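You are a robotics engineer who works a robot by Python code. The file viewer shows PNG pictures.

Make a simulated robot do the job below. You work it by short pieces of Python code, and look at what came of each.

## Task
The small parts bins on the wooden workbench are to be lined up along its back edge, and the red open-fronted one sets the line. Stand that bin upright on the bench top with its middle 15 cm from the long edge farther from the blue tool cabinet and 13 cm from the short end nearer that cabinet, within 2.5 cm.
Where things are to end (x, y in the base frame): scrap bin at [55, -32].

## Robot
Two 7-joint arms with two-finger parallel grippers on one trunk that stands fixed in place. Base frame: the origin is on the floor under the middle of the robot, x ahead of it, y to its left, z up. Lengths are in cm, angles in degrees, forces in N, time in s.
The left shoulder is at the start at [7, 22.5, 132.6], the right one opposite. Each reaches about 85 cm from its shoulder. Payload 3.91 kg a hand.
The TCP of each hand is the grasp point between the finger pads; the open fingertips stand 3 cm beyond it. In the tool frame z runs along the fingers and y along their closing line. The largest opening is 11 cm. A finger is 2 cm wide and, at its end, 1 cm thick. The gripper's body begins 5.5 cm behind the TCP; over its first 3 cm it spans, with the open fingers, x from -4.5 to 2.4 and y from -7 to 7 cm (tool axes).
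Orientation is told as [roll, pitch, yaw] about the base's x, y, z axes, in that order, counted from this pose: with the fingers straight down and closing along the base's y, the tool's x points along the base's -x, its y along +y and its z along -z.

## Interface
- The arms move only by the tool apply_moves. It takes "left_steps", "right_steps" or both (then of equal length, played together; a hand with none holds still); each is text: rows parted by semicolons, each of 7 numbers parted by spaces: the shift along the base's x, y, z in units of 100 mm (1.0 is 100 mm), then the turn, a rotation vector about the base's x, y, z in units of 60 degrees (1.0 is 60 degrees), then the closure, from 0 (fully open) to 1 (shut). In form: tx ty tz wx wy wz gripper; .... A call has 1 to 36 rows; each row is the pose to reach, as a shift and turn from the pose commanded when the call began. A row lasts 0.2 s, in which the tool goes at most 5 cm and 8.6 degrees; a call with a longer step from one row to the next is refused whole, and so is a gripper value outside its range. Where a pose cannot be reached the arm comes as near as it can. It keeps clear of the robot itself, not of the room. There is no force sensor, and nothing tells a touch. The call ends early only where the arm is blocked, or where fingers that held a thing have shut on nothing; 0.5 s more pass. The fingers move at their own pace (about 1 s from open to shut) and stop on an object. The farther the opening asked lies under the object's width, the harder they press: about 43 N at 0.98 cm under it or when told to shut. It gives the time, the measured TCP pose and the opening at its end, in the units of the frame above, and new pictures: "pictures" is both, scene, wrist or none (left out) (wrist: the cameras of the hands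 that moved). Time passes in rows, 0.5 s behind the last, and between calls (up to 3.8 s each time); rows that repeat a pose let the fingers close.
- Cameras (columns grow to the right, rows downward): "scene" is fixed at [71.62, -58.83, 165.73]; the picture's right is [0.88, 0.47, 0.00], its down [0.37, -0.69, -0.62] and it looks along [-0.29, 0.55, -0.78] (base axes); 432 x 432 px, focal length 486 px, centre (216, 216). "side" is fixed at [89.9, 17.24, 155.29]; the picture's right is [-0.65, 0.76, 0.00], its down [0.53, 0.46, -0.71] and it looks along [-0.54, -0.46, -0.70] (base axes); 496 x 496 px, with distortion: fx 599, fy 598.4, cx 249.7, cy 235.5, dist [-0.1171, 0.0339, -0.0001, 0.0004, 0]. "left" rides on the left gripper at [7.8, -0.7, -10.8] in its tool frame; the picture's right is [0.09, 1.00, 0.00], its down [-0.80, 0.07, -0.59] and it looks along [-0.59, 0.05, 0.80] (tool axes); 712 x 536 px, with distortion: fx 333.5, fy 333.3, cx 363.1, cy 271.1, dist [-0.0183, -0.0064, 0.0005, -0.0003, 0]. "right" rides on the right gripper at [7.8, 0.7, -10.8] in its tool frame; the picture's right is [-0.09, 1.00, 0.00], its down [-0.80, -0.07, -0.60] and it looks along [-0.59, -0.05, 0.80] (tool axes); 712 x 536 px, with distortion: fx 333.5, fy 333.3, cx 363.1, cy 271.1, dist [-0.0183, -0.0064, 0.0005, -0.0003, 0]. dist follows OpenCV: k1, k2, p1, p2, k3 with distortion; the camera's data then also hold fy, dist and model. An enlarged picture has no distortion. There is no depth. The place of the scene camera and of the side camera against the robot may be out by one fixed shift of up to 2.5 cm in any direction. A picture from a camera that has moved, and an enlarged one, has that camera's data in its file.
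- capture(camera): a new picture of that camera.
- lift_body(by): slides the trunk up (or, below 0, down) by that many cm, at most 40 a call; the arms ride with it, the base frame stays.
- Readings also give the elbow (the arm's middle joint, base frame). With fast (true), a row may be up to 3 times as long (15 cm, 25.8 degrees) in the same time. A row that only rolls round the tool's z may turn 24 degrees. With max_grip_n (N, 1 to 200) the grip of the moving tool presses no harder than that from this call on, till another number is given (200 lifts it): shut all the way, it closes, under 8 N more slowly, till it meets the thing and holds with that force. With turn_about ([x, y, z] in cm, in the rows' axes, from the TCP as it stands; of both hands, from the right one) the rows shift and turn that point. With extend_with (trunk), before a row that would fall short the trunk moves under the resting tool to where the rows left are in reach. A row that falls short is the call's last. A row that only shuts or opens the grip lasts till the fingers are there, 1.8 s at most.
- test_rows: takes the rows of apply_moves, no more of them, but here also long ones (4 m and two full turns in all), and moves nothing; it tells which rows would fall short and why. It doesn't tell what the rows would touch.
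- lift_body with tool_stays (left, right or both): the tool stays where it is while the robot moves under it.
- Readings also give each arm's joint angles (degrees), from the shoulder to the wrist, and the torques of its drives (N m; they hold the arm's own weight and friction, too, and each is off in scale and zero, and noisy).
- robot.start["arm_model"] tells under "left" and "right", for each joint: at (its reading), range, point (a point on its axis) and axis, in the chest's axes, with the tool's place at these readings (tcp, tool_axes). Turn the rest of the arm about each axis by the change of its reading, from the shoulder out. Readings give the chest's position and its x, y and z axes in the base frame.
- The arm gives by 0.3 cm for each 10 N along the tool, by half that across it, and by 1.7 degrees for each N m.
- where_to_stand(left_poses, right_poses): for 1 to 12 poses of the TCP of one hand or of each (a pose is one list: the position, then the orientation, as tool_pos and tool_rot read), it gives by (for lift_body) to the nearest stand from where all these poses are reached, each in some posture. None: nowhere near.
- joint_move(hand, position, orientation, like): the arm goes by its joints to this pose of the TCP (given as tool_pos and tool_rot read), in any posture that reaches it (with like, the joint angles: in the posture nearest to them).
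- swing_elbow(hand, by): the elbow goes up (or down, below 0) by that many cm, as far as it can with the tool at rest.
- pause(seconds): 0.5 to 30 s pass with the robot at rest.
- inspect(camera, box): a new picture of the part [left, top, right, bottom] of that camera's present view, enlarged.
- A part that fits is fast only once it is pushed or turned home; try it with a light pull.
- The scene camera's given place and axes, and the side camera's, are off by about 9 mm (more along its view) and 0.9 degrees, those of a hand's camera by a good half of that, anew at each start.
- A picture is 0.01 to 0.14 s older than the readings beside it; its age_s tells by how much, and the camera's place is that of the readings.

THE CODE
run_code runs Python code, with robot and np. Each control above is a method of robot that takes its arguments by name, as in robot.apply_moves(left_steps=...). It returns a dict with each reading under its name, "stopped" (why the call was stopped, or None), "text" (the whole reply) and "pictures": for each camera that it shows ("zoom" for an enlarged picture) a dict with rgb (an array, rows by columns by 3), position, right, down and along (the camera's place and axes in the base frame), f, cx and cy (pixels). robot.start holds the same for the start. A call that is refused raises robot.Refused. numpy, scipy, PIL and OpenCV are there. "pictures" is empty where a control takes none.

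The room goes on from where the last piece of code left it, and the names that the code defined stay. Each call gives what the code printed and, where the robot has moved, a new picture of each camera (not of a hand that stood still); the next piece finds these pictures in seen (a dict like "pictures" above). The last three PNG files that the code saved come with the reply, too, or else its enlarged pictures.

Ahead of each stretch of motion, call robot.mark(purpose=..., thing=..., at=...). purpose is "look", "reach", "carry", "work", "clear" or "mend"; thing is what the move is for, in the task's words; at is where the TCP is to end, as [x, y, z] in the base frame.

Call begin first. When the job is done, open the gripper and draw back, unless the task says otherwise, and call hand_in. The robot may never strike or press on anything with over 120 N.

Request:
begin()

```text
The code runs in /workdir/runs/start0.
t: 0.0
left_tool_pos: [51.24, 0.97, 115.94]
left_tool_rot: [0.0, 0.1, 0.1]
left_gripper_width: 11.02
left_joint angles: [113.3, 9.1, -104.6, 79.6, -83.7, 24.4, 158.9]
left_joint torques: [17.01, 1.96, 8.25, -2.38, 0.58, 0.17, -0.28]
left_elbow: [34.46, 25.11, 143.99]
right_tool_pos: [37.97, -43.73, 112.59]
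right_tool_rot: [0.1, 0.0, -0.1]
right_gripper_width: 11.01
right_joint angles: [-3.4, 112.7, 0.3, 113.7, -77.3, 19.2, 116.6]
right_joint torques: [7.87, 11.09, 6.7, -1.78, 0.06, 0.23, 0.22]
right_elbow: [9.25, -50.18, 143.95]
trunk travel left (down, up): [-82.1, 11.9]
chest position: [0.57, -0.37, 132.56]
chest axes: [[1.0, 0.0, -0.0038], [0.0, 1.0, 0.0019], [0.0038, -0.0019, 1.0]]
at 0 s; pictures: scene, right, left, side
```

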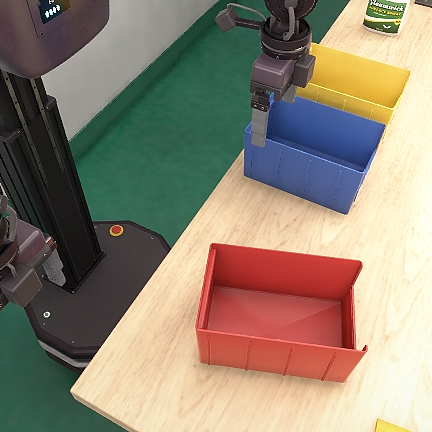

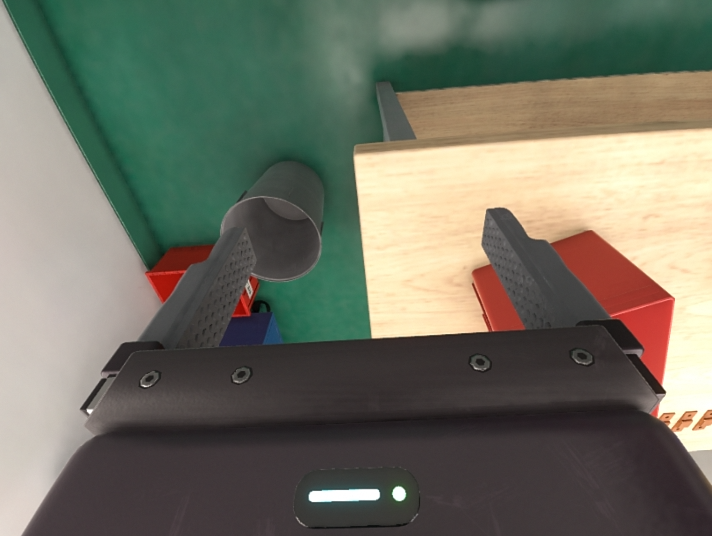

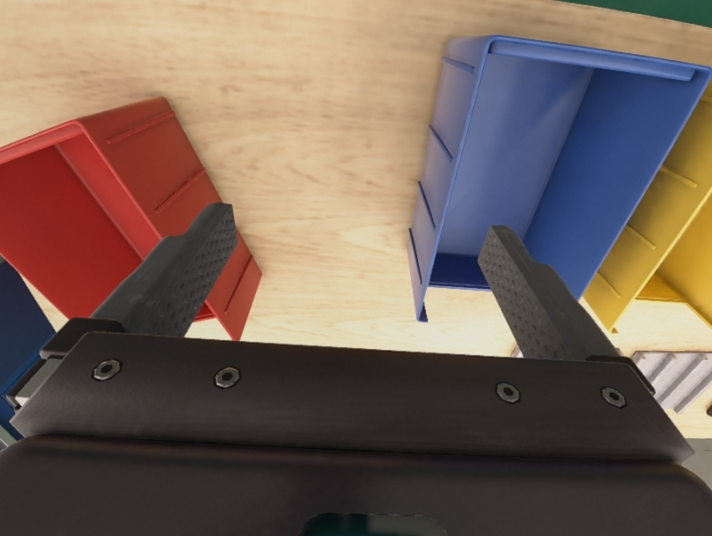

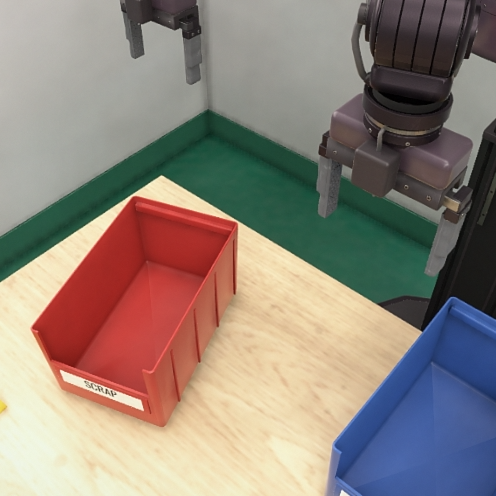

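```python
from PIL import Image
import cv2
S=robot.start
print(S.keys())
for k,p in S['pictures'].items():
    print(k,{a:(b if a!='rgb' else b.shape) for a,b in p.items()})
print(S['arm_model'])
for c in ['scene','side']:
    Image.fromarray(S['pictures'][c]['rgb']).resize((1296,1296) if c=='scene' else (1488,1488),Image.LANCZOS).save(c+'.png')
```

```text
dict_keys(['stopped', 'text', 't', 'left_tool_pos', 'left_tool_rot', 'left_gripper_width', 'left_joint angles', 'left_joint torques', 'left_elbow', 'right_tool_pos', 'right_tool_rot', 'right_gripper_width', 'right_joint angles', 'right_joint torques', 'right_elbow', 'trunk travel left (down, up)', 'chest position', 'chest axes', 'pictures', 'arm_model'])
scene {'position': array([ 71.62, -58.83, 165.73]), 'right': array([0.8821, 0.4711, 0.    ]), 'down': array([ 0.3686, -0.6902, -0.6227]), 'along': array([-0.2933,  0.5493, -0.7825]), 'f': 486.4, 'cx': 216.0, 'cy': 216.0, 'age_s': 0.094, 'rgb': (432, 432, 3)}
right {'position': array([ 30.06, -43.06, 123.39]), 'right': array([8.700e-02, 9.962e-01, 5.000e-04]), 'down': array([ 0.8028, -0.0704,  0.5921]), 'along': array([ 0.5899, -0.0511, -0.8058]), 'f': 333.5, 'cx': 363.1, 'cy': 271.1, 'fy': 333.3, 'dist': array([-0.0183, -0.0064,  0.0005, -0.0003,  0.    ]), 'model': 'radial', 'age_s': 0.027, 'rgb': (536, 712, 3)}
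left {'position': array([4.3330e+01, 6.0000e-02, 1.2675e+02]), 'right': array([-0.0865,  0.9963,  0.0015]), 'down': array([0.8019, 0.0687, 0.5934]), 'along': array([ 0.5911,  0.0525, -0.8049]), 'f': 333.5, 'cx': 363.1, 'cy': 271.1, 'fy': 333.3, 'dist': array([-0.0183, -0.0064,  0.0005, -0.0003,  0.    ]), 'model': 'radial', 'age_s': 0.043, 'rgb': (536, 712, 3)}
side {'position': array([ 89.9 ,  17.24, 155.29]), 'right': array([-0.6534,  0.757 ,  0.    ]), 'down': array([ 0.5336,  0.4606, -0.7093]), 'along': array([-0.537 , -0.4635, -0.7049]), 'f': 599.0, 'cx': 249.7, 'cy': 235.5, 'fy': 598.4, 'dist': array([-1.171e-01,  3.390e-02, -1.000e-04,  4.000e-04,  0.000e+00]), 'model': 'radial', 'age_s': 0.109, 'rgb': (496, 496, 3)}
{'left': {'at': [113.33, 9.06, -104.62, 79.56, -83.69, 24.37, 158.94], 'range': [[-66.0, 170.0], [-23.0, 147.0], [-147.0, 147.0], [2.0, 144.0], [-84.0, 84.0], [-115.0, 115.0], [-172.0, 172.0]], 'point': [[6.49, 15.76, 0.01], [6.49, 22.76, 0.0], [14.64, 24.18, 3.55], [34.13, 25.59, 11.49], [47.25, 0.28, 9.64], [50.19, 1.37, 2.83], [50.23, 1.35, -2.67]], 'axis': [[0.0, -1.0, 0.0019], [-0.3995, 0.0018, 0.9167], [-0.9053, -0.1582, -0.3942], [0.3502, 0.2475, -0.9034], [-0.8467, -0.3289, -0.4183], [-0.3597, 0.9331, -0.0056], [-0.0077, 0.003, 1.0]], 'slides': [False, False, False, False, False, False, False], 'tcp': [50.33, 1.31, -16.17], 'tool_axes': [[-1.0, -0.0003, -0.0077], [-0.0003, 1.0, -0.003], [0.0077, -0.003, -1.0]]}, 'right': {'at': [-3.38, 112.74, 0.28, 113.69, -77.33, 19.23, 116.6], 'range': [[-66.0, 170.0], [-23.0, 147.0], [-147.0, 147.0], [2.0, 144.0], [-84.0, 84.0], [-115.0, 115.0], [-172.0, 172.0]], 'point': [[6.49, -15.24, 0.07], [6.49, -22.24, 0.09], [6.69, -30.54, 3.58], [9.13, -49.88, 11.62], [35.79, -40.97, 6.52], [36.95, -43.2, -0.54],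 [36.98, -43.22, -6.04]], 'axis': [[0.0, -1.0, 0.0019], [-0.9985, 0.0001, 0.0552], [0.0213, -0.9215, 0.3877], [0.046, 0.3883, 0.9204], [0.4208, -0.8432, 0.3347], [0.894, 0.448, 0.0046], [0.0066, -0.0029, -1.0]], 'slides': [False, False, False, False, False, False, False], 'tcp': [37.07, -43.26, -19.54], 'tool_axes': [[-1.0, -0.0002, -0.0066], [-0.0002, 1.0, -0.0029], [0.0066, -0.0029, -1.0]]}}
at 0 s; pictures: scene.png, side.png
```

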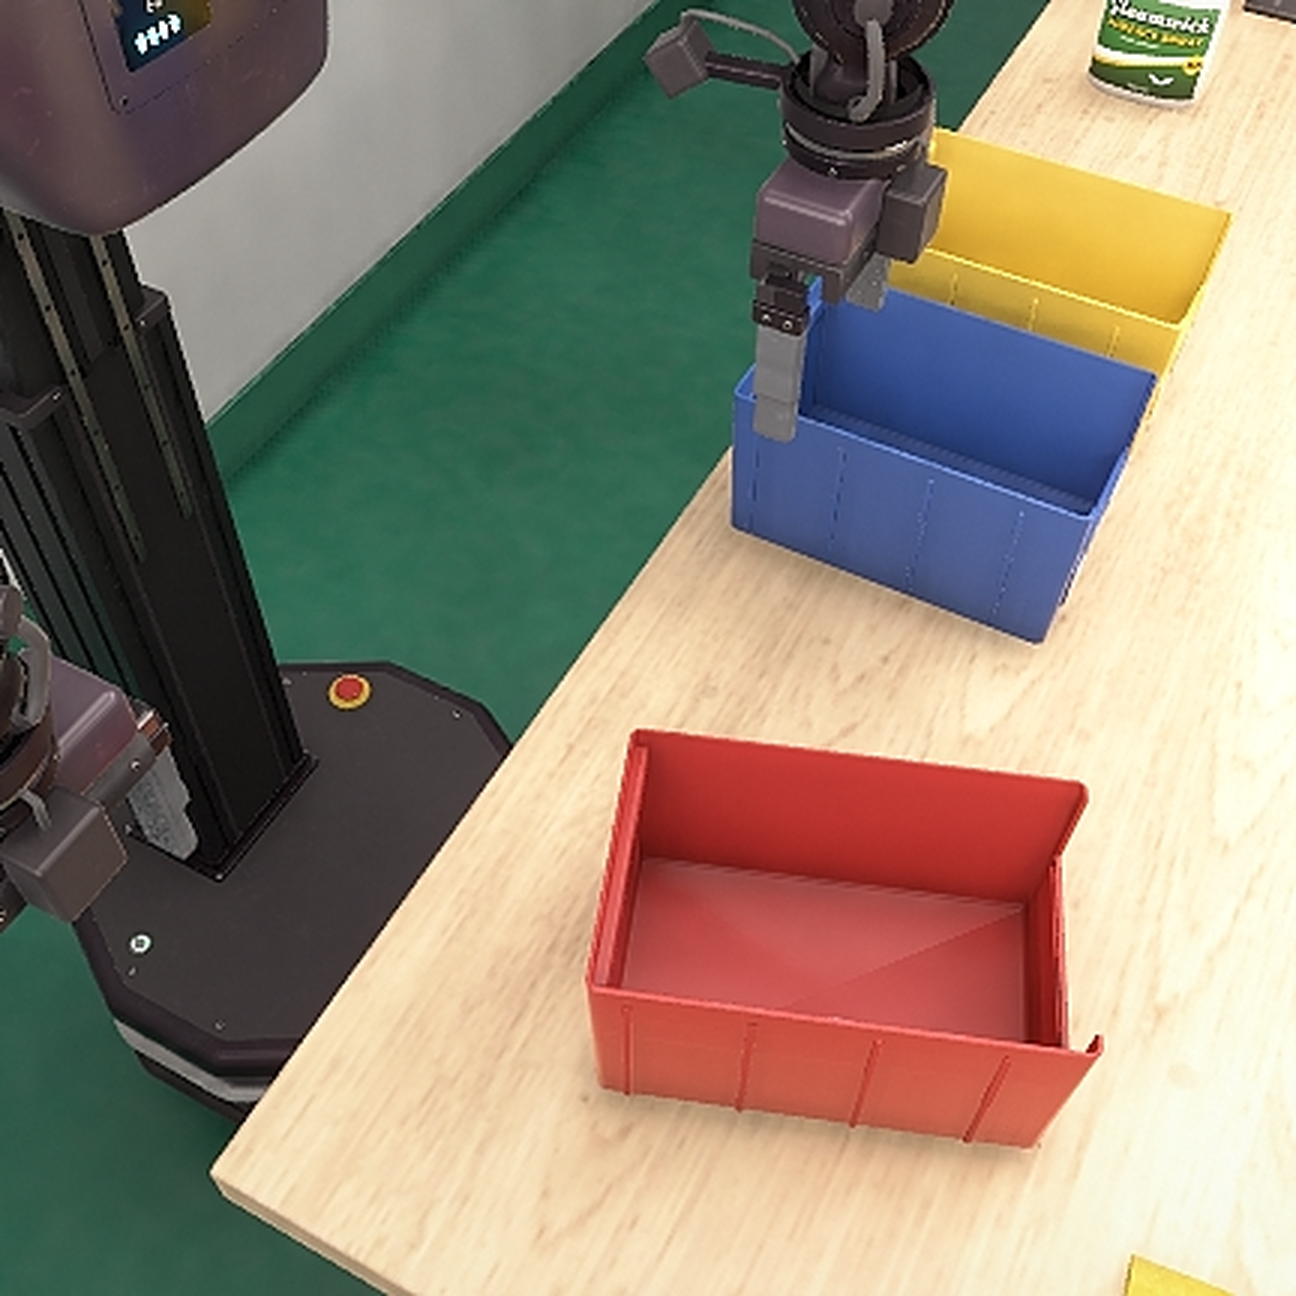

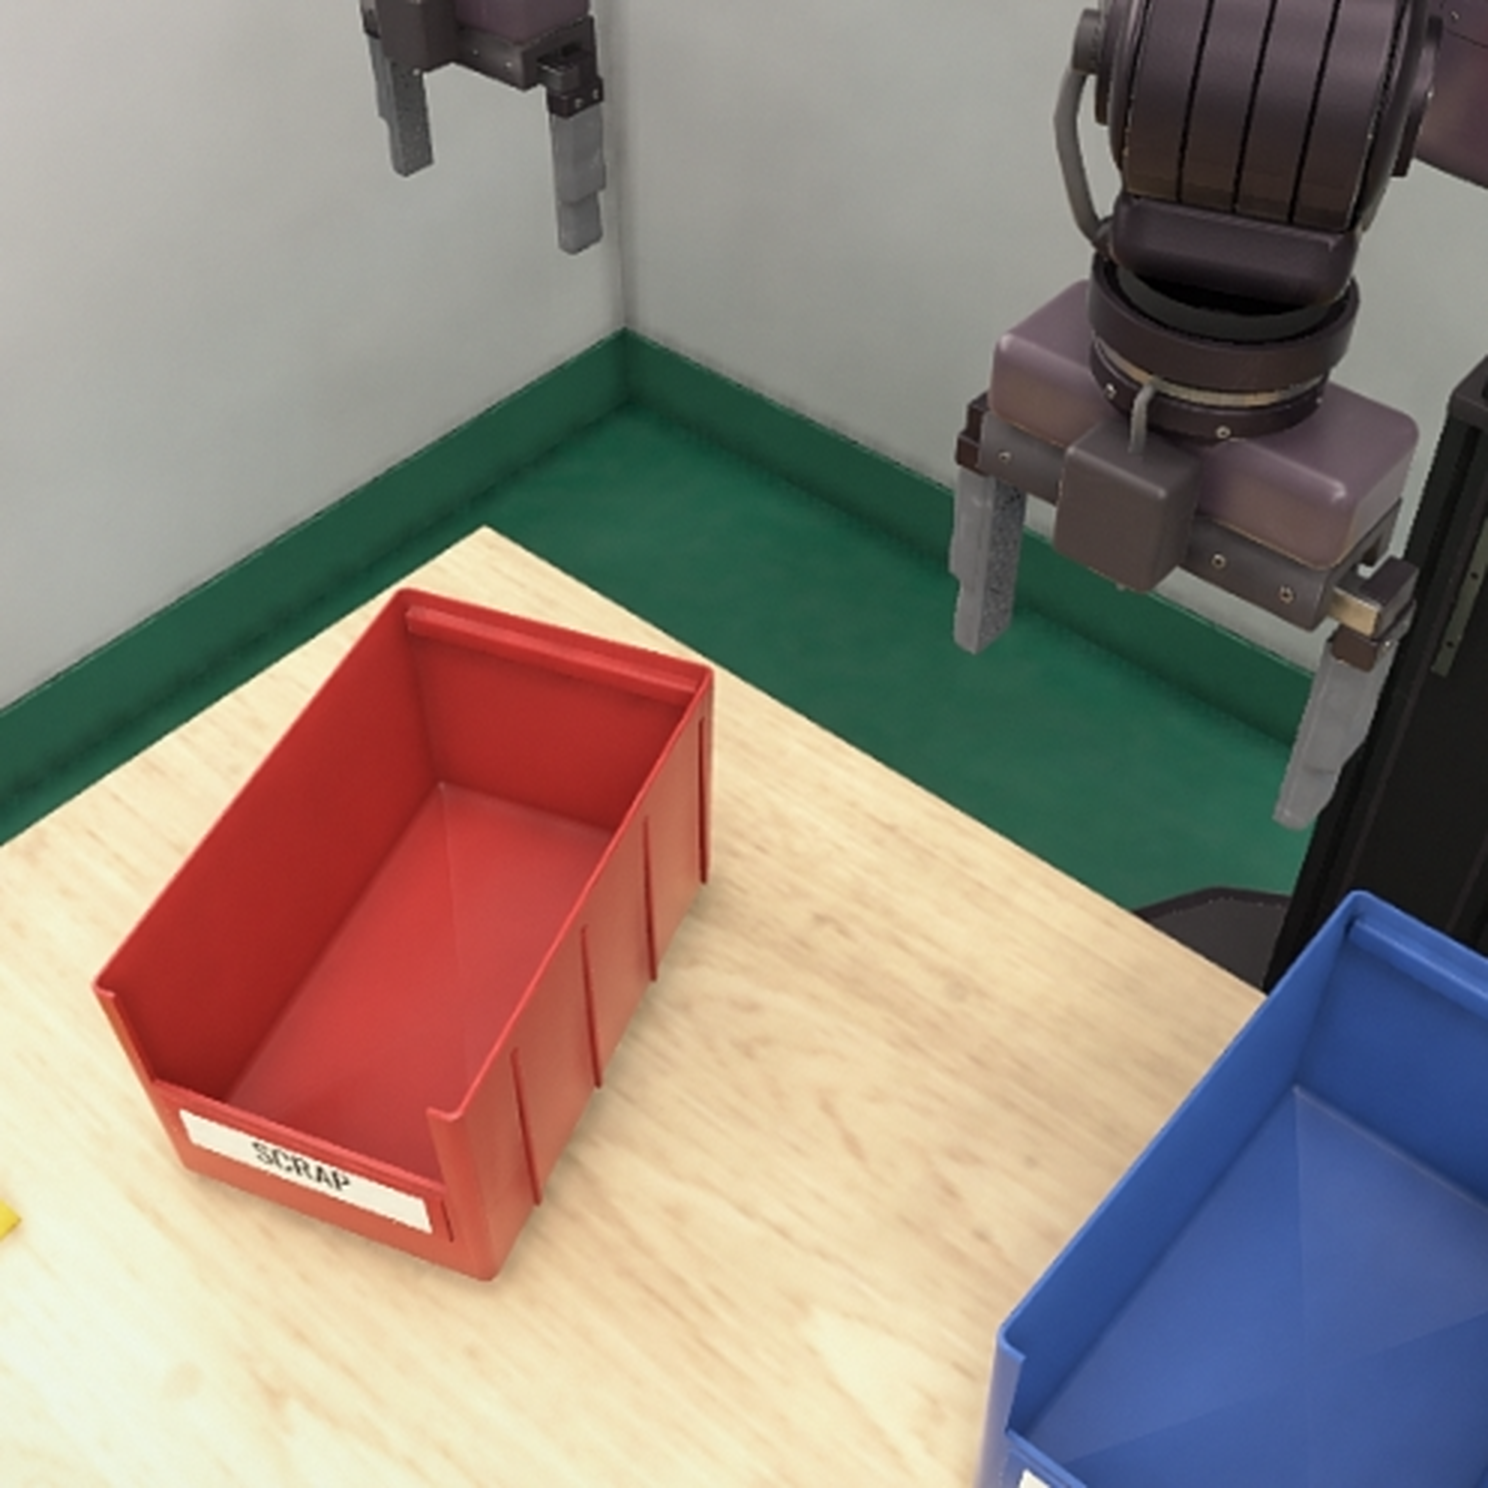

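```python
P=S['pictures']
def ray(p,u,v):
    fy=p.get('fy',p['f'])
    if 'dist' in p and p['dist'] is not None:
        K=np.array([[p['f'],0,p['cx']],[0,fy,p['cy']],[0,0,1]])
        x,y=cv2.undistortPoints(np.array([[[u,v]]],float),K,np.array(p['dist'],float))[0,0]
    else:
        x=(u-p['cx'])/p['f'];y=(v-p['cy'])/fy
    d=np.array(p['along'])+x*np.array(p['right'])+y*np.array(p['down'])
    return np.array(p['position'],float),d/np.linalg.norm(d)
def proj(p,X):
    X=np.array(X,float)-p['position']
    x,y,z=X@p['right'],X@p['down'],X@p['along']
    x/=z;y/=z
    if 'dist' in p and p['dist'] is not None:
        k1,k2,p1,p2,k3=p['dist'];r=x*x+y*y
        s=1+k1*r+k2*r*r+k3*r**3
        x,y=x*s+2*p1*x*y+p2*(r+2*x*x),y*s+p1*(r+2*y*y)+2*p2*x*y
    return np.array([p['cx']+p['f']*x,p['cy']+p.get('fy',p['f'])*y])
def tri(rs):
    A=np.zeros((3,3));b=np.zeros(3)
    for o,d in rs:
        M=np.eye(3)-np.outer(d,d);A+=M;b+=M@o
    X=np.linalg.solve(A,b)
    return X,[round(float(np.linalg.norm(np.cross(X-o,d))),2) for o,d in rs]
def onz(p,u,v,z):
    o,d=ray(p,u,v);return o+d*(z-o[2])/d[2]
np.set_printoptions(precision=2,suppress=True)
pts={'corner':{'scene':(212/3,1171/3),'side':(485/3,526/3),'right':(354.5,146)},
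'backL':{'scene':(633/3,731/3),'side':(712/3,668/3),'right':(674,298),'left':(78,121)},
'backR':{'scene':(588/3,986/3),'side':(399/3,590/3)},
'frontL':{'scene':(1087/3,785/3),'side':(462/3,1116/3)},
'frontR':{'scene':(1100/3,1053/3),'side':(95/3,988/3)},
}
for k,v in pts.items():
    print(k,tri([ray(P[c],*uv) for c,uv in v.items()]), tri([ray(P[c],*uv) for c,uv in v.items() if c in('scene','side')]))
for c in ['right','left']:
    Image.fromarray(P[c]['rgb']).resize((1424,1072),Image.LANCZOS).save(c+'.png')
```

```text
corner (array([ 39.46, -45.86,  90.33]), [0.9, 0.48, 1.2]) (array([ 39.42, -46.63,  90.19]), [0.29, 0.29])
backL (array([ 49.8 , -19.41, 102.92]), [0.54, 0.49, 0.34, 0.56]) (array([ 49.69, -19.86, 102.94]), [0.33, 0.33])
backR (array([ 54.89, -33.7 , 103.  ]), [0.2, 0.2]) (array([ 54.89, -33.7 , 103.  ]), [0.2, 0.2])
frontL (array([ 71.7 , -11.81, 102.83]), [0.45, 0.45]) (array([ 71.7 , -11.81, 102.83]), [0.45, 0.45])
frontR (array([ 76.77, -25.68, 102.99]), [0.26, 0.26]) (array([ 76.77, -25.68, 102.99]), [0.26, 0.26])
at 0 s; pictures: right.png, left.png
```

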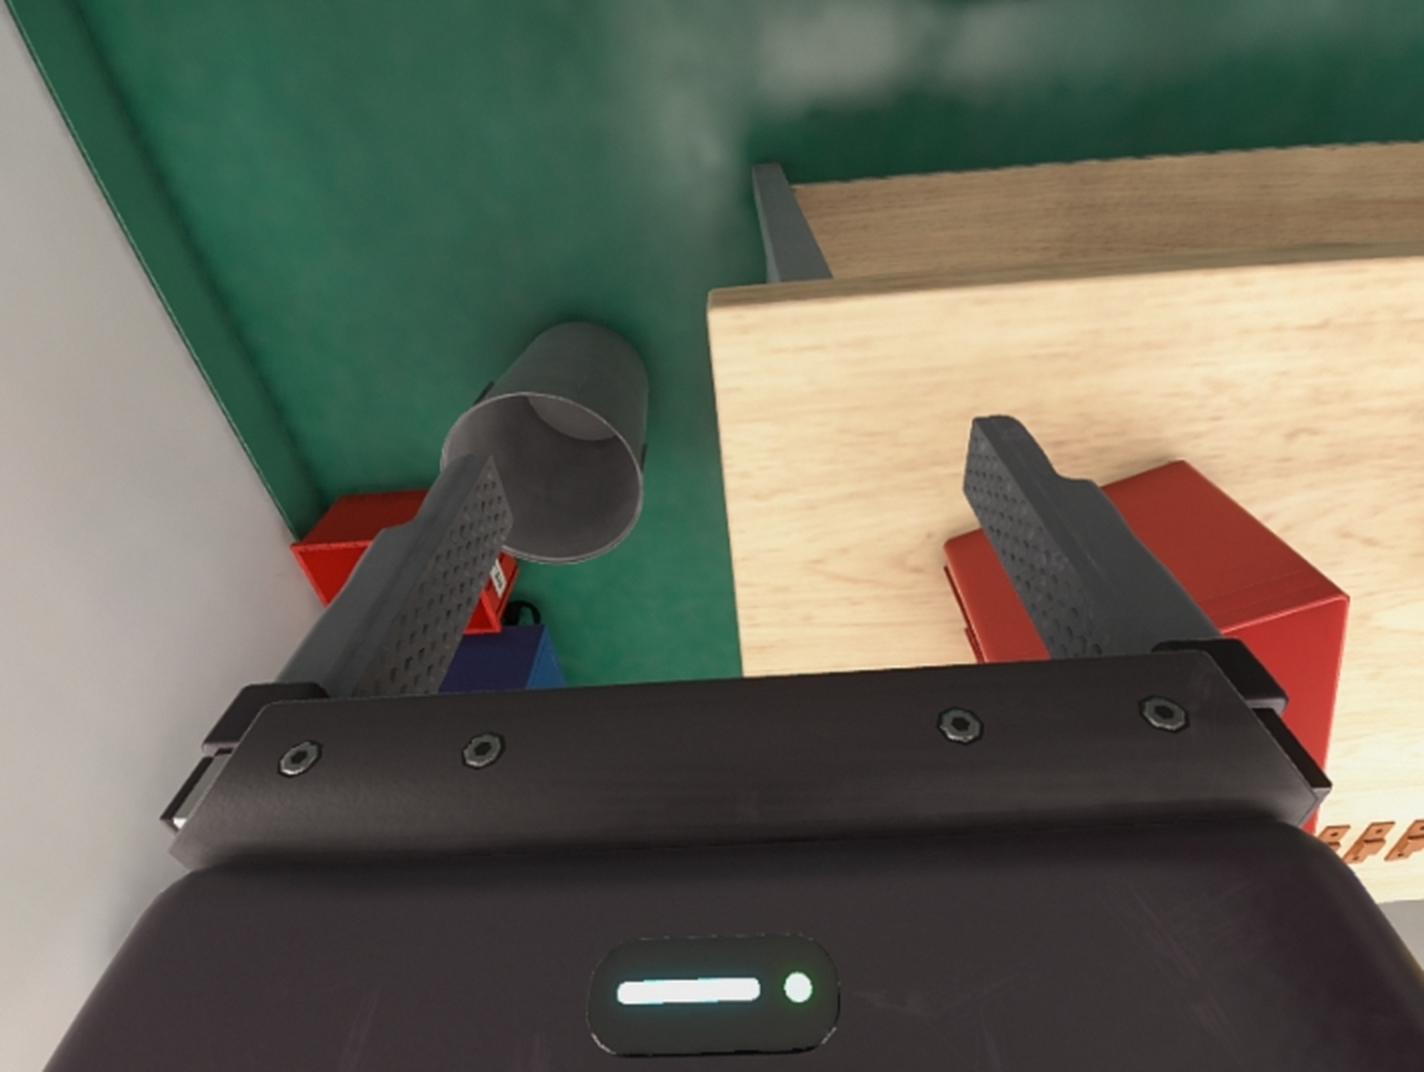

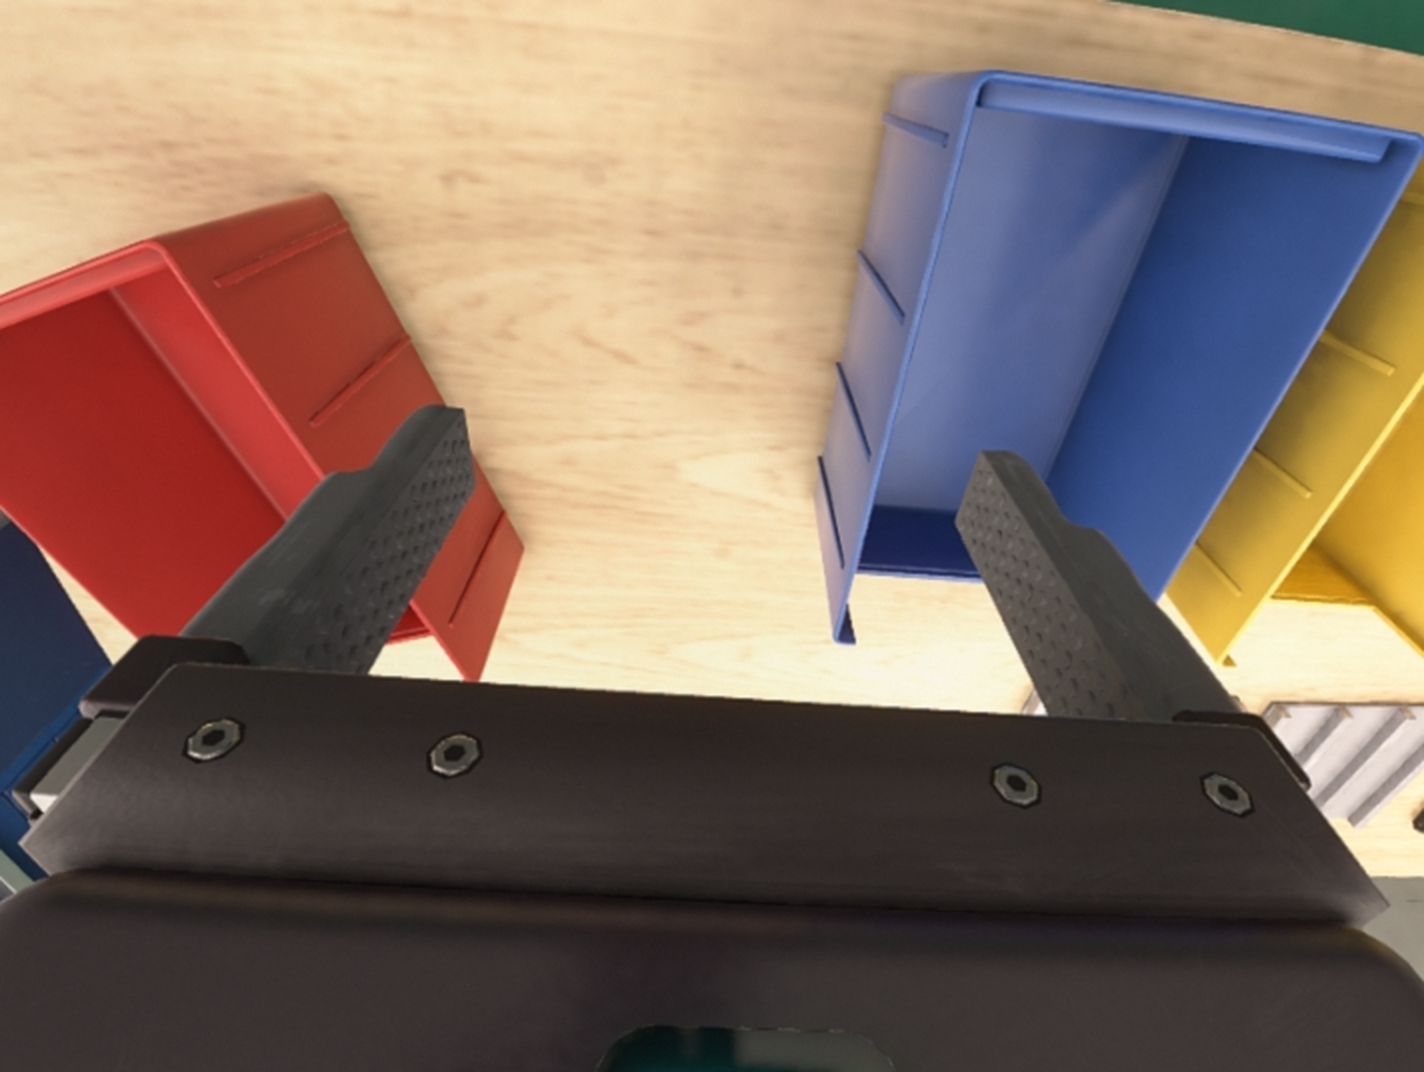

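```python
from scipy.optimize import least_squares
from scipy.spatial.transform import Rotation as Rot
def s3(u,v): return ((u+.5)/3-.5,(v+.5)/3-.5)
def s2(u,v): return ((u+.5)/2-.5,(v+.5)/2-.5)
obs={'corner':{'scene':s3(212,1171),'side':s3(485,526),'right':s2(707,308)},
'backL':{'scene':s3(633,732),'side':s3(711,668),'right':s2(1348,597),'left':s2(156,242)},
'backR':{'scene':s3(588,986),'side':s3(399,591)},
'frontL':{'scene':s3(1086,785),'side':s3(462,1116)},
'frontR':{'scene':s3(1100,1053),'side':s3(95,988)},
'backLb':{'side':s3(708,868),'right':s2(1184,461),'left':s2(328,193)},
'backRb':{'scene':s3(602,1087),'right':s2(945,543)},
'frontLb':{'side':s3(492,1280),'left':s2(523,547)},
'frontRb':{'scene':s3(1033,1147),'side':s3(187,1169)},
'bBackR':{'scene':s3(736,393),'side':s3(1357,892),'left':s2(984,73)},
'bFrontR':{'scene':s3(1092,519),'side':s3(1001,1335),'left':s2(836,641)},
'bBackRb':{'scene':s3(733,525),'left':s2(897,80)},
}
known={'lf1':(np.array([51.24,0.97-6.0,112.94]),{'scene':s3(777,434),'side':s3(980,641)}),
'lf2':(np.array([51.24,0.97+6.0,112.94]),{'side':s3(1300,815)}),
'rf1':(np.array([37.97,-43.73-6,109.59]),{'side':s3(412,167)}),
'rf2':(np.array([37.97,-43.73+6,109.59]),{'side':s3(581,244),'scene':s3(186,848)}),}
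cams=['scene','side','right','left']; names=list(obs)
def adj(p,x,sh):
    q=dict(p);R=Rot.from_rotvec(np.radians(x[3:])).as_matrix()
    q['position']=p['position']+x[:3]+sh
    for a in('right','down','along'): q[a]=R@p[a]
    return q
def unpack(x):
    C={c:adj(P[c],x[6*i:6*i+6],x[24:27] if i<2 else 0) for i,c in enumerate(cams)}
    return C,{n:x[27+3*i:30+3*i] for i,n in enumerate(names)}
def res(x):
    C,X=unpack(x);r=[]
    for n in names:
        for c,uv in obs[n].items(): r+=list((proj(C[c],X[n])-uv)/1.0)
    for n,(Y,o) in known.items():
        for c,uv in o.items(): r+=list((proj(C[c],Y)-uv)/2.0)
    for i in range(4): r+=list(x[6*i:6*i+6]/(0.55 if i<2 else 0.3))
    r+=list(x[24:27]/1.2)
    for n in ['backLb','backRb','frontLb','frontRb','bBackRb']: r.append((X[n][2]-X['corner'][2])/0.2)
    for n in ['backR','frontL','frontR']: r.append((X[n][2]-X['backL'][2])/0.1)
    return np.array(r)
x0=np.r_[np.zeros(27),np.concatenate([tri([ray(P[c],*uv) for c,uv in obs[n].items()])[0] for n in names])]
sol=least_squares(res,x0,loss='soft_l1');C,X=unpack(sol.x)
print(sol.cost,sol.x[:24].reshape(4,6),sol.x[24:27],np.abs(res(sol.x)).max())
for n in names: print(n,X[n])
zt=X['corner'][2]
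print('long edge',[onz(C['scene'],*s3(*uv),zt) for uv in[(512,745),(730,452),(1050,2)]],[onz(C['side'],*s3(*uv),zt) for uv in[(1130,912),(1266,994)]])
print('short edge',onz(C['scene'],*s3(420,1293),zt),onz(C['side'],*s3(2,846),zt),onz(C['right'],*s2(743,676),zt))
ctr=np.mean([X[n] for n in['backL','backR','frontL','frontR']],0)
ax=(X['frontL']+X['frontR']-X['backL']-X['backR'])/2
yaw=np.degrees(np.arctan2(ax[1],ax[0]));print(ctr,yaw,np.linalg.norm(ax),np.linalg.norm(X['backL']-X['backR']))
for nm,g,e in[('R',(X['backR']+X['frontR'])/2,[55,-39.3]),('L',(X['backL']+X['frontL'])/2,[55,-24.7])]:
    print(nm,g,robot.where_to_stand(right_poses=[[g[0],g[1],109,0,0,yaw],[g[0],g[1],101.5,0,0,yaw],[e[0],e[1],101.5,0,0,0]])['text'])
    p0=np.array(S['right_tool_pos'])
    rows=[[*((np.array(p)-p0)/10),0,0,y/60,0.5] for p,y in[([g[0],g[1],109],yaw),([g[0],g[1],101.5],yaw),([g[0],g[1],104.5],yaw),([*e,104.5],0),([*e,101.5],0),([*e,113],0)]]
    print(robot.test_rows(right_steps='; '.join(' '.join('%.4f'%v for v in r) for r in rows))['text'])
```

```text
8.350952783055114 [[-0.23  0.37  0.01  0.26 -0.06 -0.01]
 [ 0.28 -0.15 -0.17  0.    0.05 -0.17]
 [-0.19 -0.09 -0.03 -0.16  0.08  0.15]
 [ 0.19  0.05 -0.38  0.19  0.02  0.14]] [ 0.18  0.98 -0.89] 1.253653363450816
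corner [ 39.85 -45.07  89.97]
backL [ 50.09 -18.61 102.48]
backR [ 55.2  -32.29 102.49]
frontL [ 71.88 -10.53 102.48]
frontR [ 76.96 -24.3  102.52]
backLb [ 50.54 -18.71  90.04]
backRb [ 55.34 -31.82  90.  ]
frontLb [ 71.73 -11.09  90.  ]
frontRb [ 76.56 -24.11  89.93]
bBackR [ 43.16   7.89 102.32]
bFrontR [ 66.55   7.75 102.59]
bBackRb [43.61  8.03 90.04]
long edge [array([ 39.58, -15.26,  89.97]), array([39.99, 14.82, 89.97]), array([39.7 , 89.69, 89.97])] [array([39.96, -2.19, 89.97]), array([40.  ,  4.96, 89.97])]
short edge [ 52.57 -45.05  89.97] [ 71.78 -45.16  89.97] [ 66.34 -45.13  89.97]
[ 63.53 -21.43 102.49] 20.26473780540808 23.20893076713854 14.605427928824335
R [ 66.08 -28.29 102.5 ] by: 0.0
right hand would fall short: row 1, 2, 3, 4 (row 1: joint 1, 2 at its end (1 is at the shoulder); short by 6.9 cm and 4.0 degrees; another posture of the arm reaches the last pose; with extend_with the robot looks for a place from which the rows are in reach)
L [ 60.98 -14.57 102.48] by: -10.0
right hand would fall short: row 1, 2, 3, 4, 5 (row 1: joint 1, 2 at its end (1 is at the shoulder); short by 9.2 cm and 5.0 degrees; another posture of the arm reaches the last pose; with extend_with the robot looks for a place from which the rows are in reach)
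at 0 s; pictures: scene, side
```

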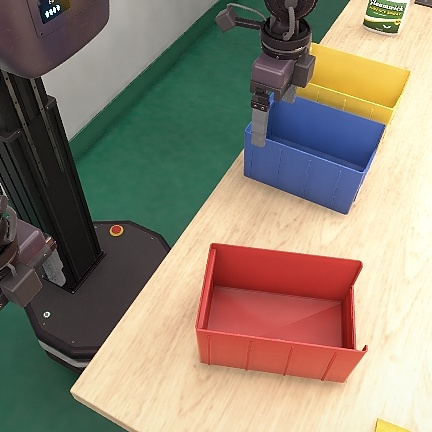

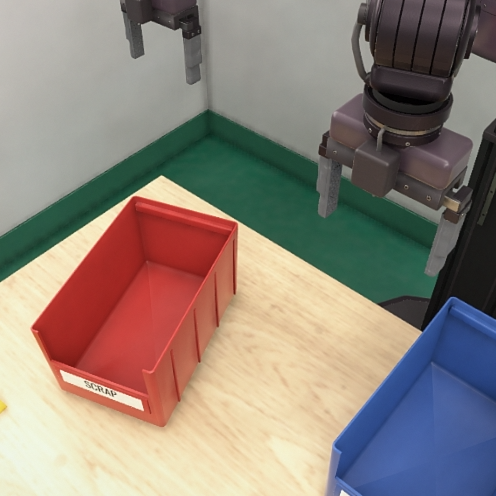

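```python
def Rof(rpy): return Rot.from_euler('xyz',rpy,degrees=True)
def fmt(rows): return '; '.join(' '.join('%.4f'%v for v in r) for r in rows)
def mkrows(p0,R0,poses): return [[*((np.array(p)-p0)/10),*(np.degrees((R*R0.inv()).as_rotvec())/60),g] for p,R,g in poses]
p0=np.array(S['right_tool_pos']);R0=Rof(S['right_tool_rot'])
u=ax/np.linalg.norm(ax);u[2]=0;n=np.array([-u[1],u[0],0])
for off in [0,-2]:
  for lean in [10,15,20,25,30]:
    g=ctr-7.25*n+off*u; e=np.array([55+off,-39.25,0])
    Rg=Rof([0,-lean,yaw]);Re=Rof([0,-lean,0])
    poses=[([g[0]-2*u[0],g[1]-2*u[1],108],Rg,.5),([g[0],g[1],101.3],Rg,.5),([g[0],g[1],104],Rg,.5),([e[0],e[1],104],Re,.5),([e[0],e[1],101.3],Re,.5),([e[0]-4,e[1],113],Re,.5)]
    print(off,lean,robot.test_rows(right_steps=fmt(mkrows(p0,R0,poses)))['text'])
print(Rof([0,-20,yaw]).apply([0,0,-1]))
```

```text
0 10 right hand would fall short: row 1, 2, 3, 4 (row 1: joint 1, 2 at its end (1 is at the shoulder); short by 0.8 cm and 0.0 degrees; another posture of the arm reaches the last pose; with extend_with the robot looks for a place from which the rows are in reach)
0 15 right hand would fall short: row 2, 3 (row 2: joint 1, 2 at its end (1 is at the shoulder); short by 4.7 cm and 0.0 degrees; another posture of the arm reaches the last pose; with extend_with the robot looks for a place from which the rows are in reach)
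0 20 right hand would fall short: row 2, 3 (row 2: joint 1, 2 at its end (1 is at the shoulder); short by 2.5 cm and 0.0 degrees; another posture of the arm reaches the last pose; with extend_with the robot looks for a place from which the rows are in reach)
0 25 right hand would fall short: row 2 (row 2: joint 1, 2 at its end (1 is at the shoulder); short by 0.8 cm and 0.0 degrees; another posture of the arm reaches the last pose; with extend_with the robot looks for a place from which the rows are in reach)
0 30 every row is in reach
-2 10 right hand would fall short: row 2, 3 (row 2: joint 1, 2 at its end (1 is at the shoulder); short by 4.6 cm and 0.0 degrees; another posture of the arm reaches the last pose; with extend_with the robot looks for a place from which the rows are in reach)
-2 15 right hand would fall short: row 2 (row 2: joint 1, 2 at its end (1 is at the shoulder); short by 1.8 cm and 0.0 degrees; another posture of the arm reaches the last pose; with extend_with the robot looks for a place from which the rows are in reach)
-2 20 every row is in reach
-2 25 every row is in reach
-2 30 every row is in reach
[ 0.32  0.12 -0.94]
at 0 s; pictures: scene, side
```

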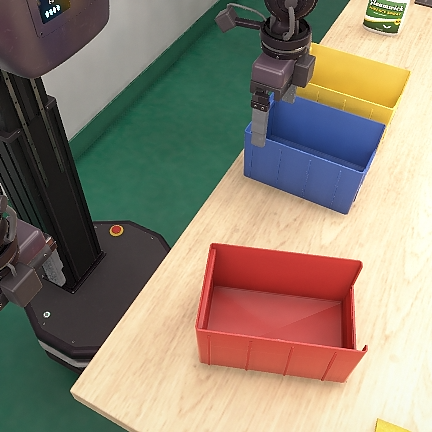

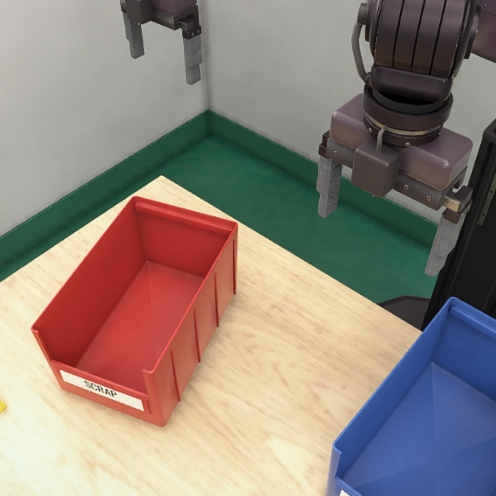

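```python
from scipy.spatial.transform import Slerp
off=-1.8;lean=25
G=ctr-7.25*n+off*u;G[2]=101.3
Rg=Rof([0,-lean,yaw]);dz=Rg.apply([0,0,-1])
pre=G-7*dz
def ease(N): return [(1-np.cos(np.pi*(i+1)/N))/2 for i in range(N)]
def seg(pa,Ra,ga,pb,Rb,gb,N):
    sl=Slerp([0,1],Rot.concatenate([Ra,Rb]))
    return [(pa+(pb-pa)*s,sl(min(s,1)),ga+(gb-ga)*s) for s in ease(N)]
poses=seg(p0,R0,0,pre,Rg,.55,11)
t=robot.test_rows(right_steps=fmt(mkrows(p0,R0,poses+seg(pre,Rg,.55,G,Rg,.55,4))))['text'];print(t,G,pre)
if 'every row' in t:
    robot.mark(purpose='reach',thing='red open-fronted scrap bin',at=[round(float(v),1) for v in G])
    r=robot.apply_moves(right_steps=fmt(mkrows(p0,R0,poses)));print(r['text'])
```

```text
every row is in reach [ 64.35 -28.86 101.3 ] [ 61.58 -29.88 107.64]
t: 3.3
left_tool_pos: [51.27, 0.97, 115.97]
left_tool_rot: [0.0, 0.1, 0.1]
left_gripper_width: 11.02
left_joint angles: [113.4, 8.9, -104.5, 79.6, -83.8, 24.4, 159.1]
left_joint torques: [16.8, 1.94, 8.36, -2.36, 0.53, 0.22, -0.26]
left_elbow: [34.46, 25.11, 143.99]
right_tool_pos: [61.56, -29.72, 107.47]
right_tool_rot: [0.0, -25.1, 20.4]
right_gripper_width: 5.13
right_joint angles: [-52.9, 136.8, 30.0, 92.5, -32.5, 13.2, 120.1]
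right_joint torques: [16.07, 4.78, 6.81, -3.44, 0.74, -0.15, 0.3]
right_elbow: [26.03, -42.35, 144.88]
right joints allow a turn about the tool's z of: [60.0, -300.0]
trunk travel left (down, up): [-82.1, 11.9]
chest position: [0.57, -0.08, 132.49]
chest axes: [[1.0, 0.0, -0.0047], [0.0, 1.0, 0.0014], [0.0047, -0.0014, 1.0]]
at 3 s; pictures: scene, right, side
```

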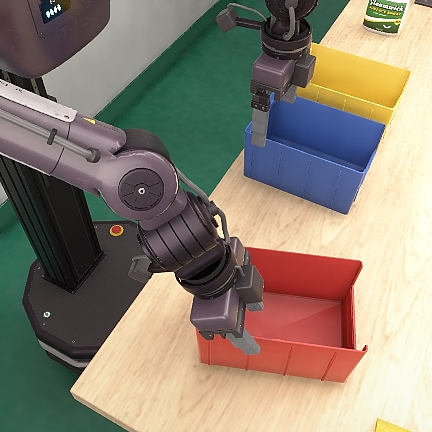

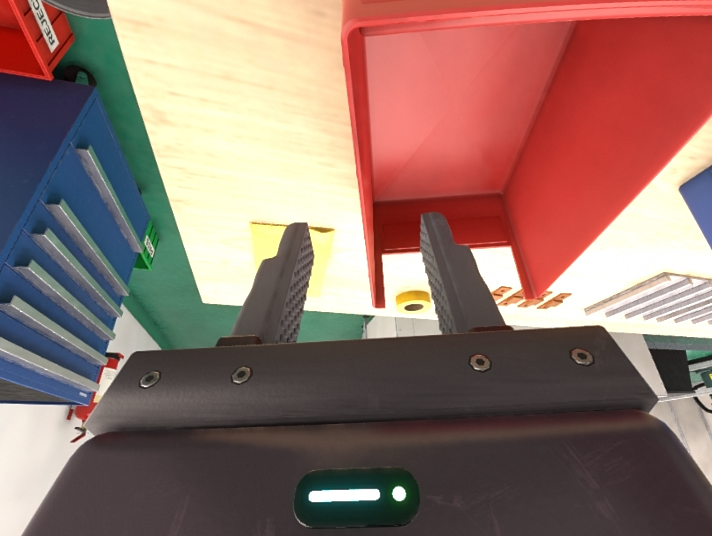

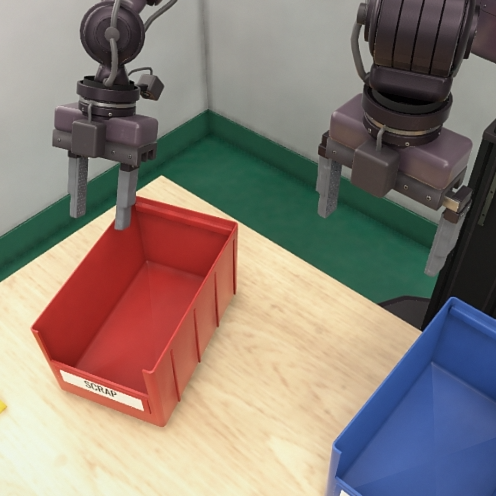

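```python
w=seen['right']
for uv in[(346,40),(354,120),(362,200),(374,303)]:
    q=onz(w,*uv,102.5);print(q,'along',(q-G)@u,'across',(q-G)@n)
for uv in[(537,298),(711,115)]:
    q=onz(w,*uv,102.5);print(q,'along',(q-G)@u,'across',(q-G)@n)
print([onz(w,*uv,90) for uv in[(107,0),(202,303)]])
im=w['rgb'].copy();im=cv2.resize(im,None,fx=2,fy=2,interpolation=cv2.INTER_CUBIC)
for k in['backR','frontR','frontL']:
    cv2.circle(im,tuple(int(v) for v in proj(w,X[k])*2),4,(0,0,255),-1)
cv2.circle(im,tuple(int(v) for v in proj(w,[G[0],G[1],102.5])*2),4,(0,255,0),-1)
Image.fromarray(im).save('w.png')
```

```text
[ 55.76 -31.72 102.5 ] along -9.053792002648194 across 0.290738231896103
[ 58.57 -30.73 102.5 ] along -6.077302786593999 across 0.24798364469429027
[ 63.11 -29.12 102.5 ] along -1.2563908031511613 across 0.18050611355737634
[ 76.09 -24.37 102.5 ] along 12.56678812108072 across 0.14073755158893805
[ 72.25 -10.09 102.5 ] along 13.911393885995624 across 14.869721274581476
[ 54.41 -16.38 102.5 ] along -5.003918533710746 across 15.151275598469152
[array([ 62.95, -44.59,  90.  ]), array([109.75, -44.86,  90.  ])]
at 3 s; pictures: w.png
```

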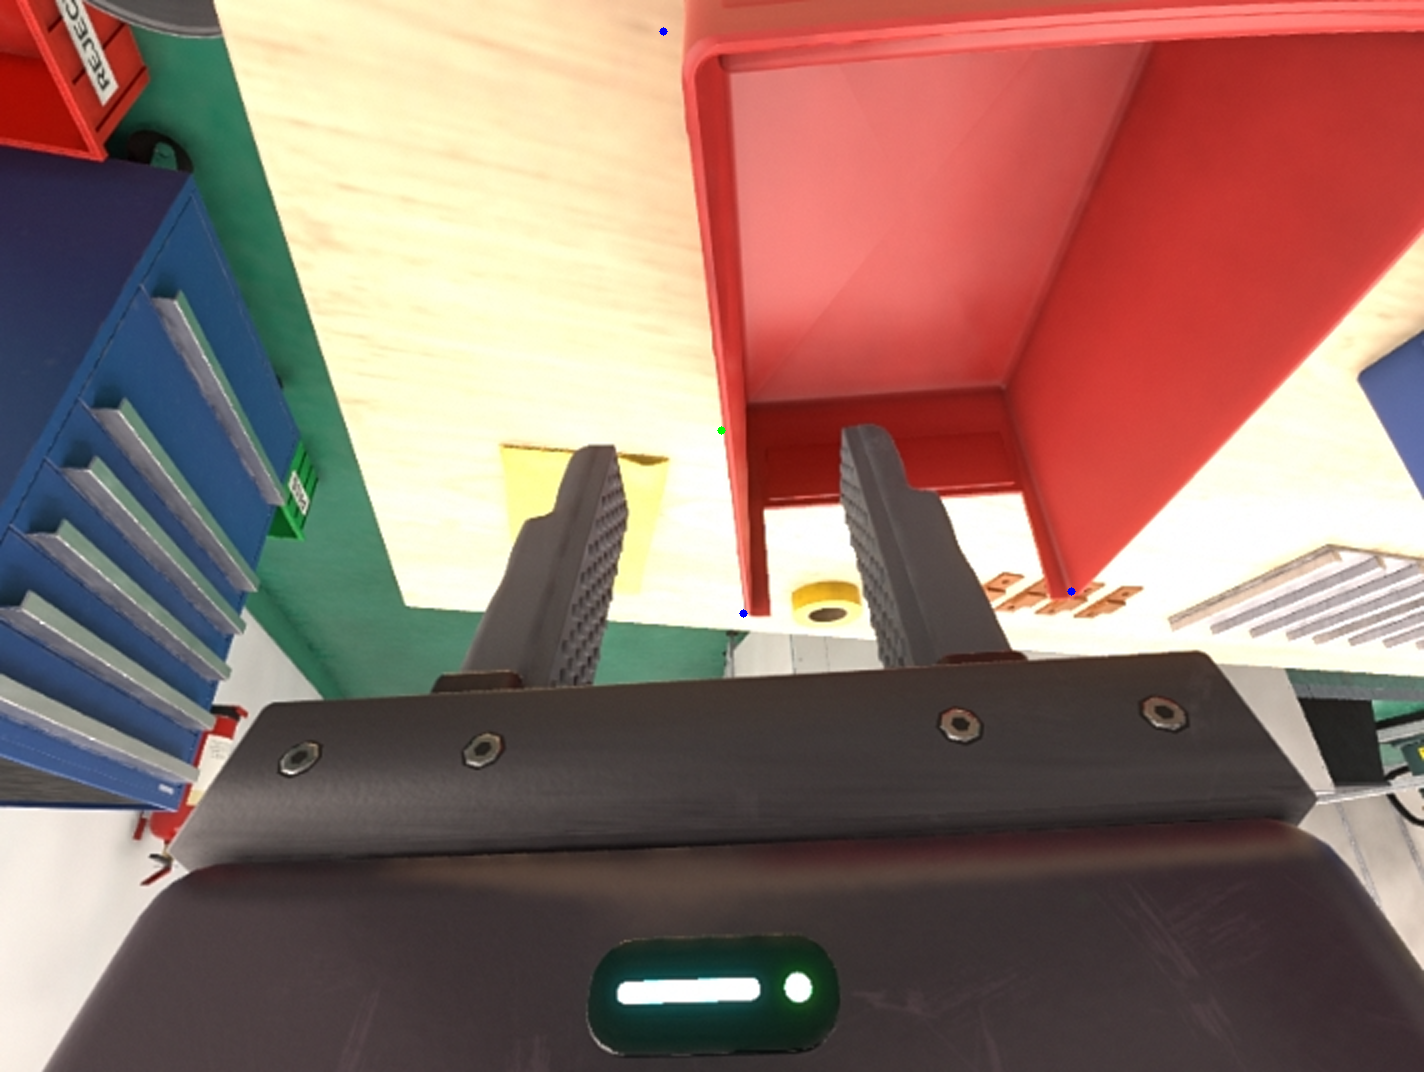

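```python
poses=seg(pre,Rg,.55,G,Rg,.7,5)+[(G,Rg,1.0)]
r=robot.apply_moves(right_steps=fmt(mkrows(pre,Rg,poses)));print(r['text'],r['stopped']);rg=r
```

```text
t: 5.7
left_tool_pos: [51.28, 0.96, 115.96]
left_tool_rot: [0.0, 0.2, 0.1]
left_gripper_width: 11.02
left_joint angles: [113.4, 8.9, -104.5, 79.6, -83.8, 24.4, 159.1]
left_joint torques: [16.94, 1.88, 8.34, -1.96, 0.54, 0.19, -0.25]
left_elbow: [34.76, 25.08, 143.76]
right_tool_pos: [64.23, -28.71, 101.49]
right_tool_rot: [0.7, -24.8, 20.0]
right_gripper_width: 0.28
right_joint angles: [-65.5, 142.2, 32.4, 82.8, -26.4, 12.6, 121.1]
right_joint torques: [17.24, 3.37, 4.72, -3.22, 0.22, -0.38, 0.16]
right_elbow: [29.73, -39.78, 140.97]
right joints allow a turn about the tool's z of: [50.0, -290.0]
trunk travel left (down, up): [-82.1, 11.9]
chest position: [0.6, -0.07, 132.49]
chest axes: [[1.0, 0.0001, -0.005], [-0.0001, 1.0, 0.0013], [0.005, -0.0013, 1.0]] None
at 6 s; pictures: scene, right, side
```

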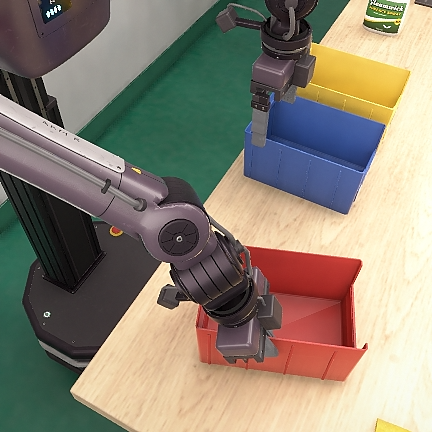

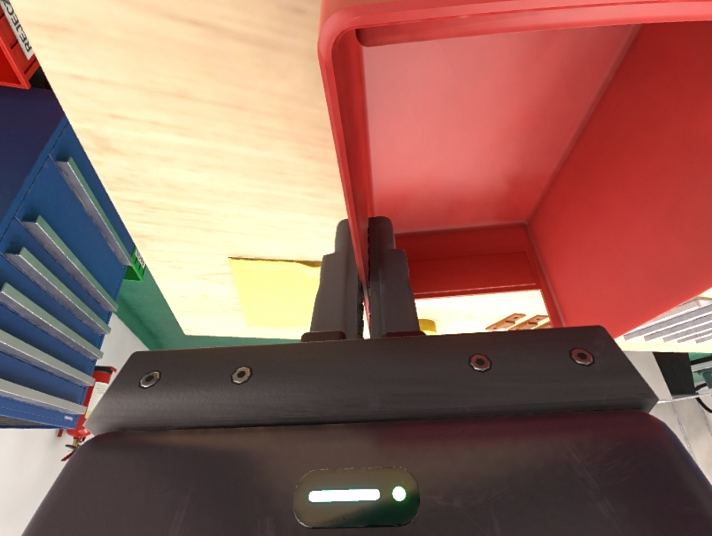

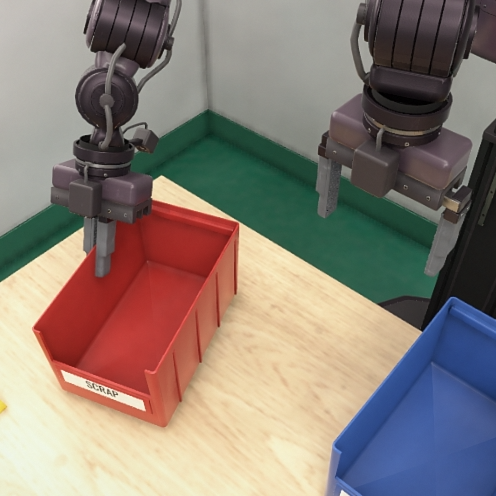

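```python
E=np.array([55+off,-32-7.25,101.45]);Re=Rof([0,-lean,0])
sl=Slerp([0,1],Rot.concatenate([Rg,Re]))
ss=[0,0.0,0.04,0.15,0.31,0.5,0.69,0.85,0.96,1,1,1,1,1]
hh=[0.7,2.0,3.1,3.7,3.9,3.9,3.8,3.5,2.9,2.0,1.1,0.45,0.1,0]
poses=[(G+(E-G)*s+np.array([0,0,h]),sl(s),1.0) for s,h in zip(ss,hh)]
st=fmt(mkrows(G,Rg,poses));t=robot.test_rows(right_steps=st)['text'];print(t)
if 'every row' in t:
    robot.mark(purpose='carry',thing='red open-fronted scrap bin',at=[round(float(v),1) for v in E])
    r=robot.apply_moves(right_steps=st);print(r['text'],r['stopped'])
```

```text
every row is in reach
t: 8.9
left_tool_pos: [51.27, 0.95, 115.97]
left_tool_rot: [0.0, 0.1, 0.1]
left_gripper_width: 11.02
left_joint angles: [113.3, 9.0, -104.6, 79.6, -83.8, 24.4, 159.0]
left_joint torques: [16.59, 1.57, 8.14, -2.72, 0.53, 0.22, -0.29]
left_elbow: [34.6, 25.51, 144.19]
right_tool_pos: [52.87, -39.17, 101.57]
right_tool_rot: [0.4, -24.9, -0.2]
right_gripper_width: 0.28
right_joint angles: [-47.0, 118.7, 19.5, 104.7, -34.8, -3.4, 126.1]
right_joint torques: [12.01, 7.56, 7.55, -2.16, 0.88, -0.04, 0.31]
right_elbow: [19.01, -48.64, 141.63]
right joints allow a turn about the tool's z of: [50.0, -310.0]
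trunk travel left (down, up): [-82.1, 11.9]
chest position: [0.78, -0.21, 132.66]
chest axes: [[1.0, 0.0, -0.0045], [0.0, 1.0, 0.002], [0.0045, -0.002, 1.0]] None
at 9 s; pictures: scene, right, side
```

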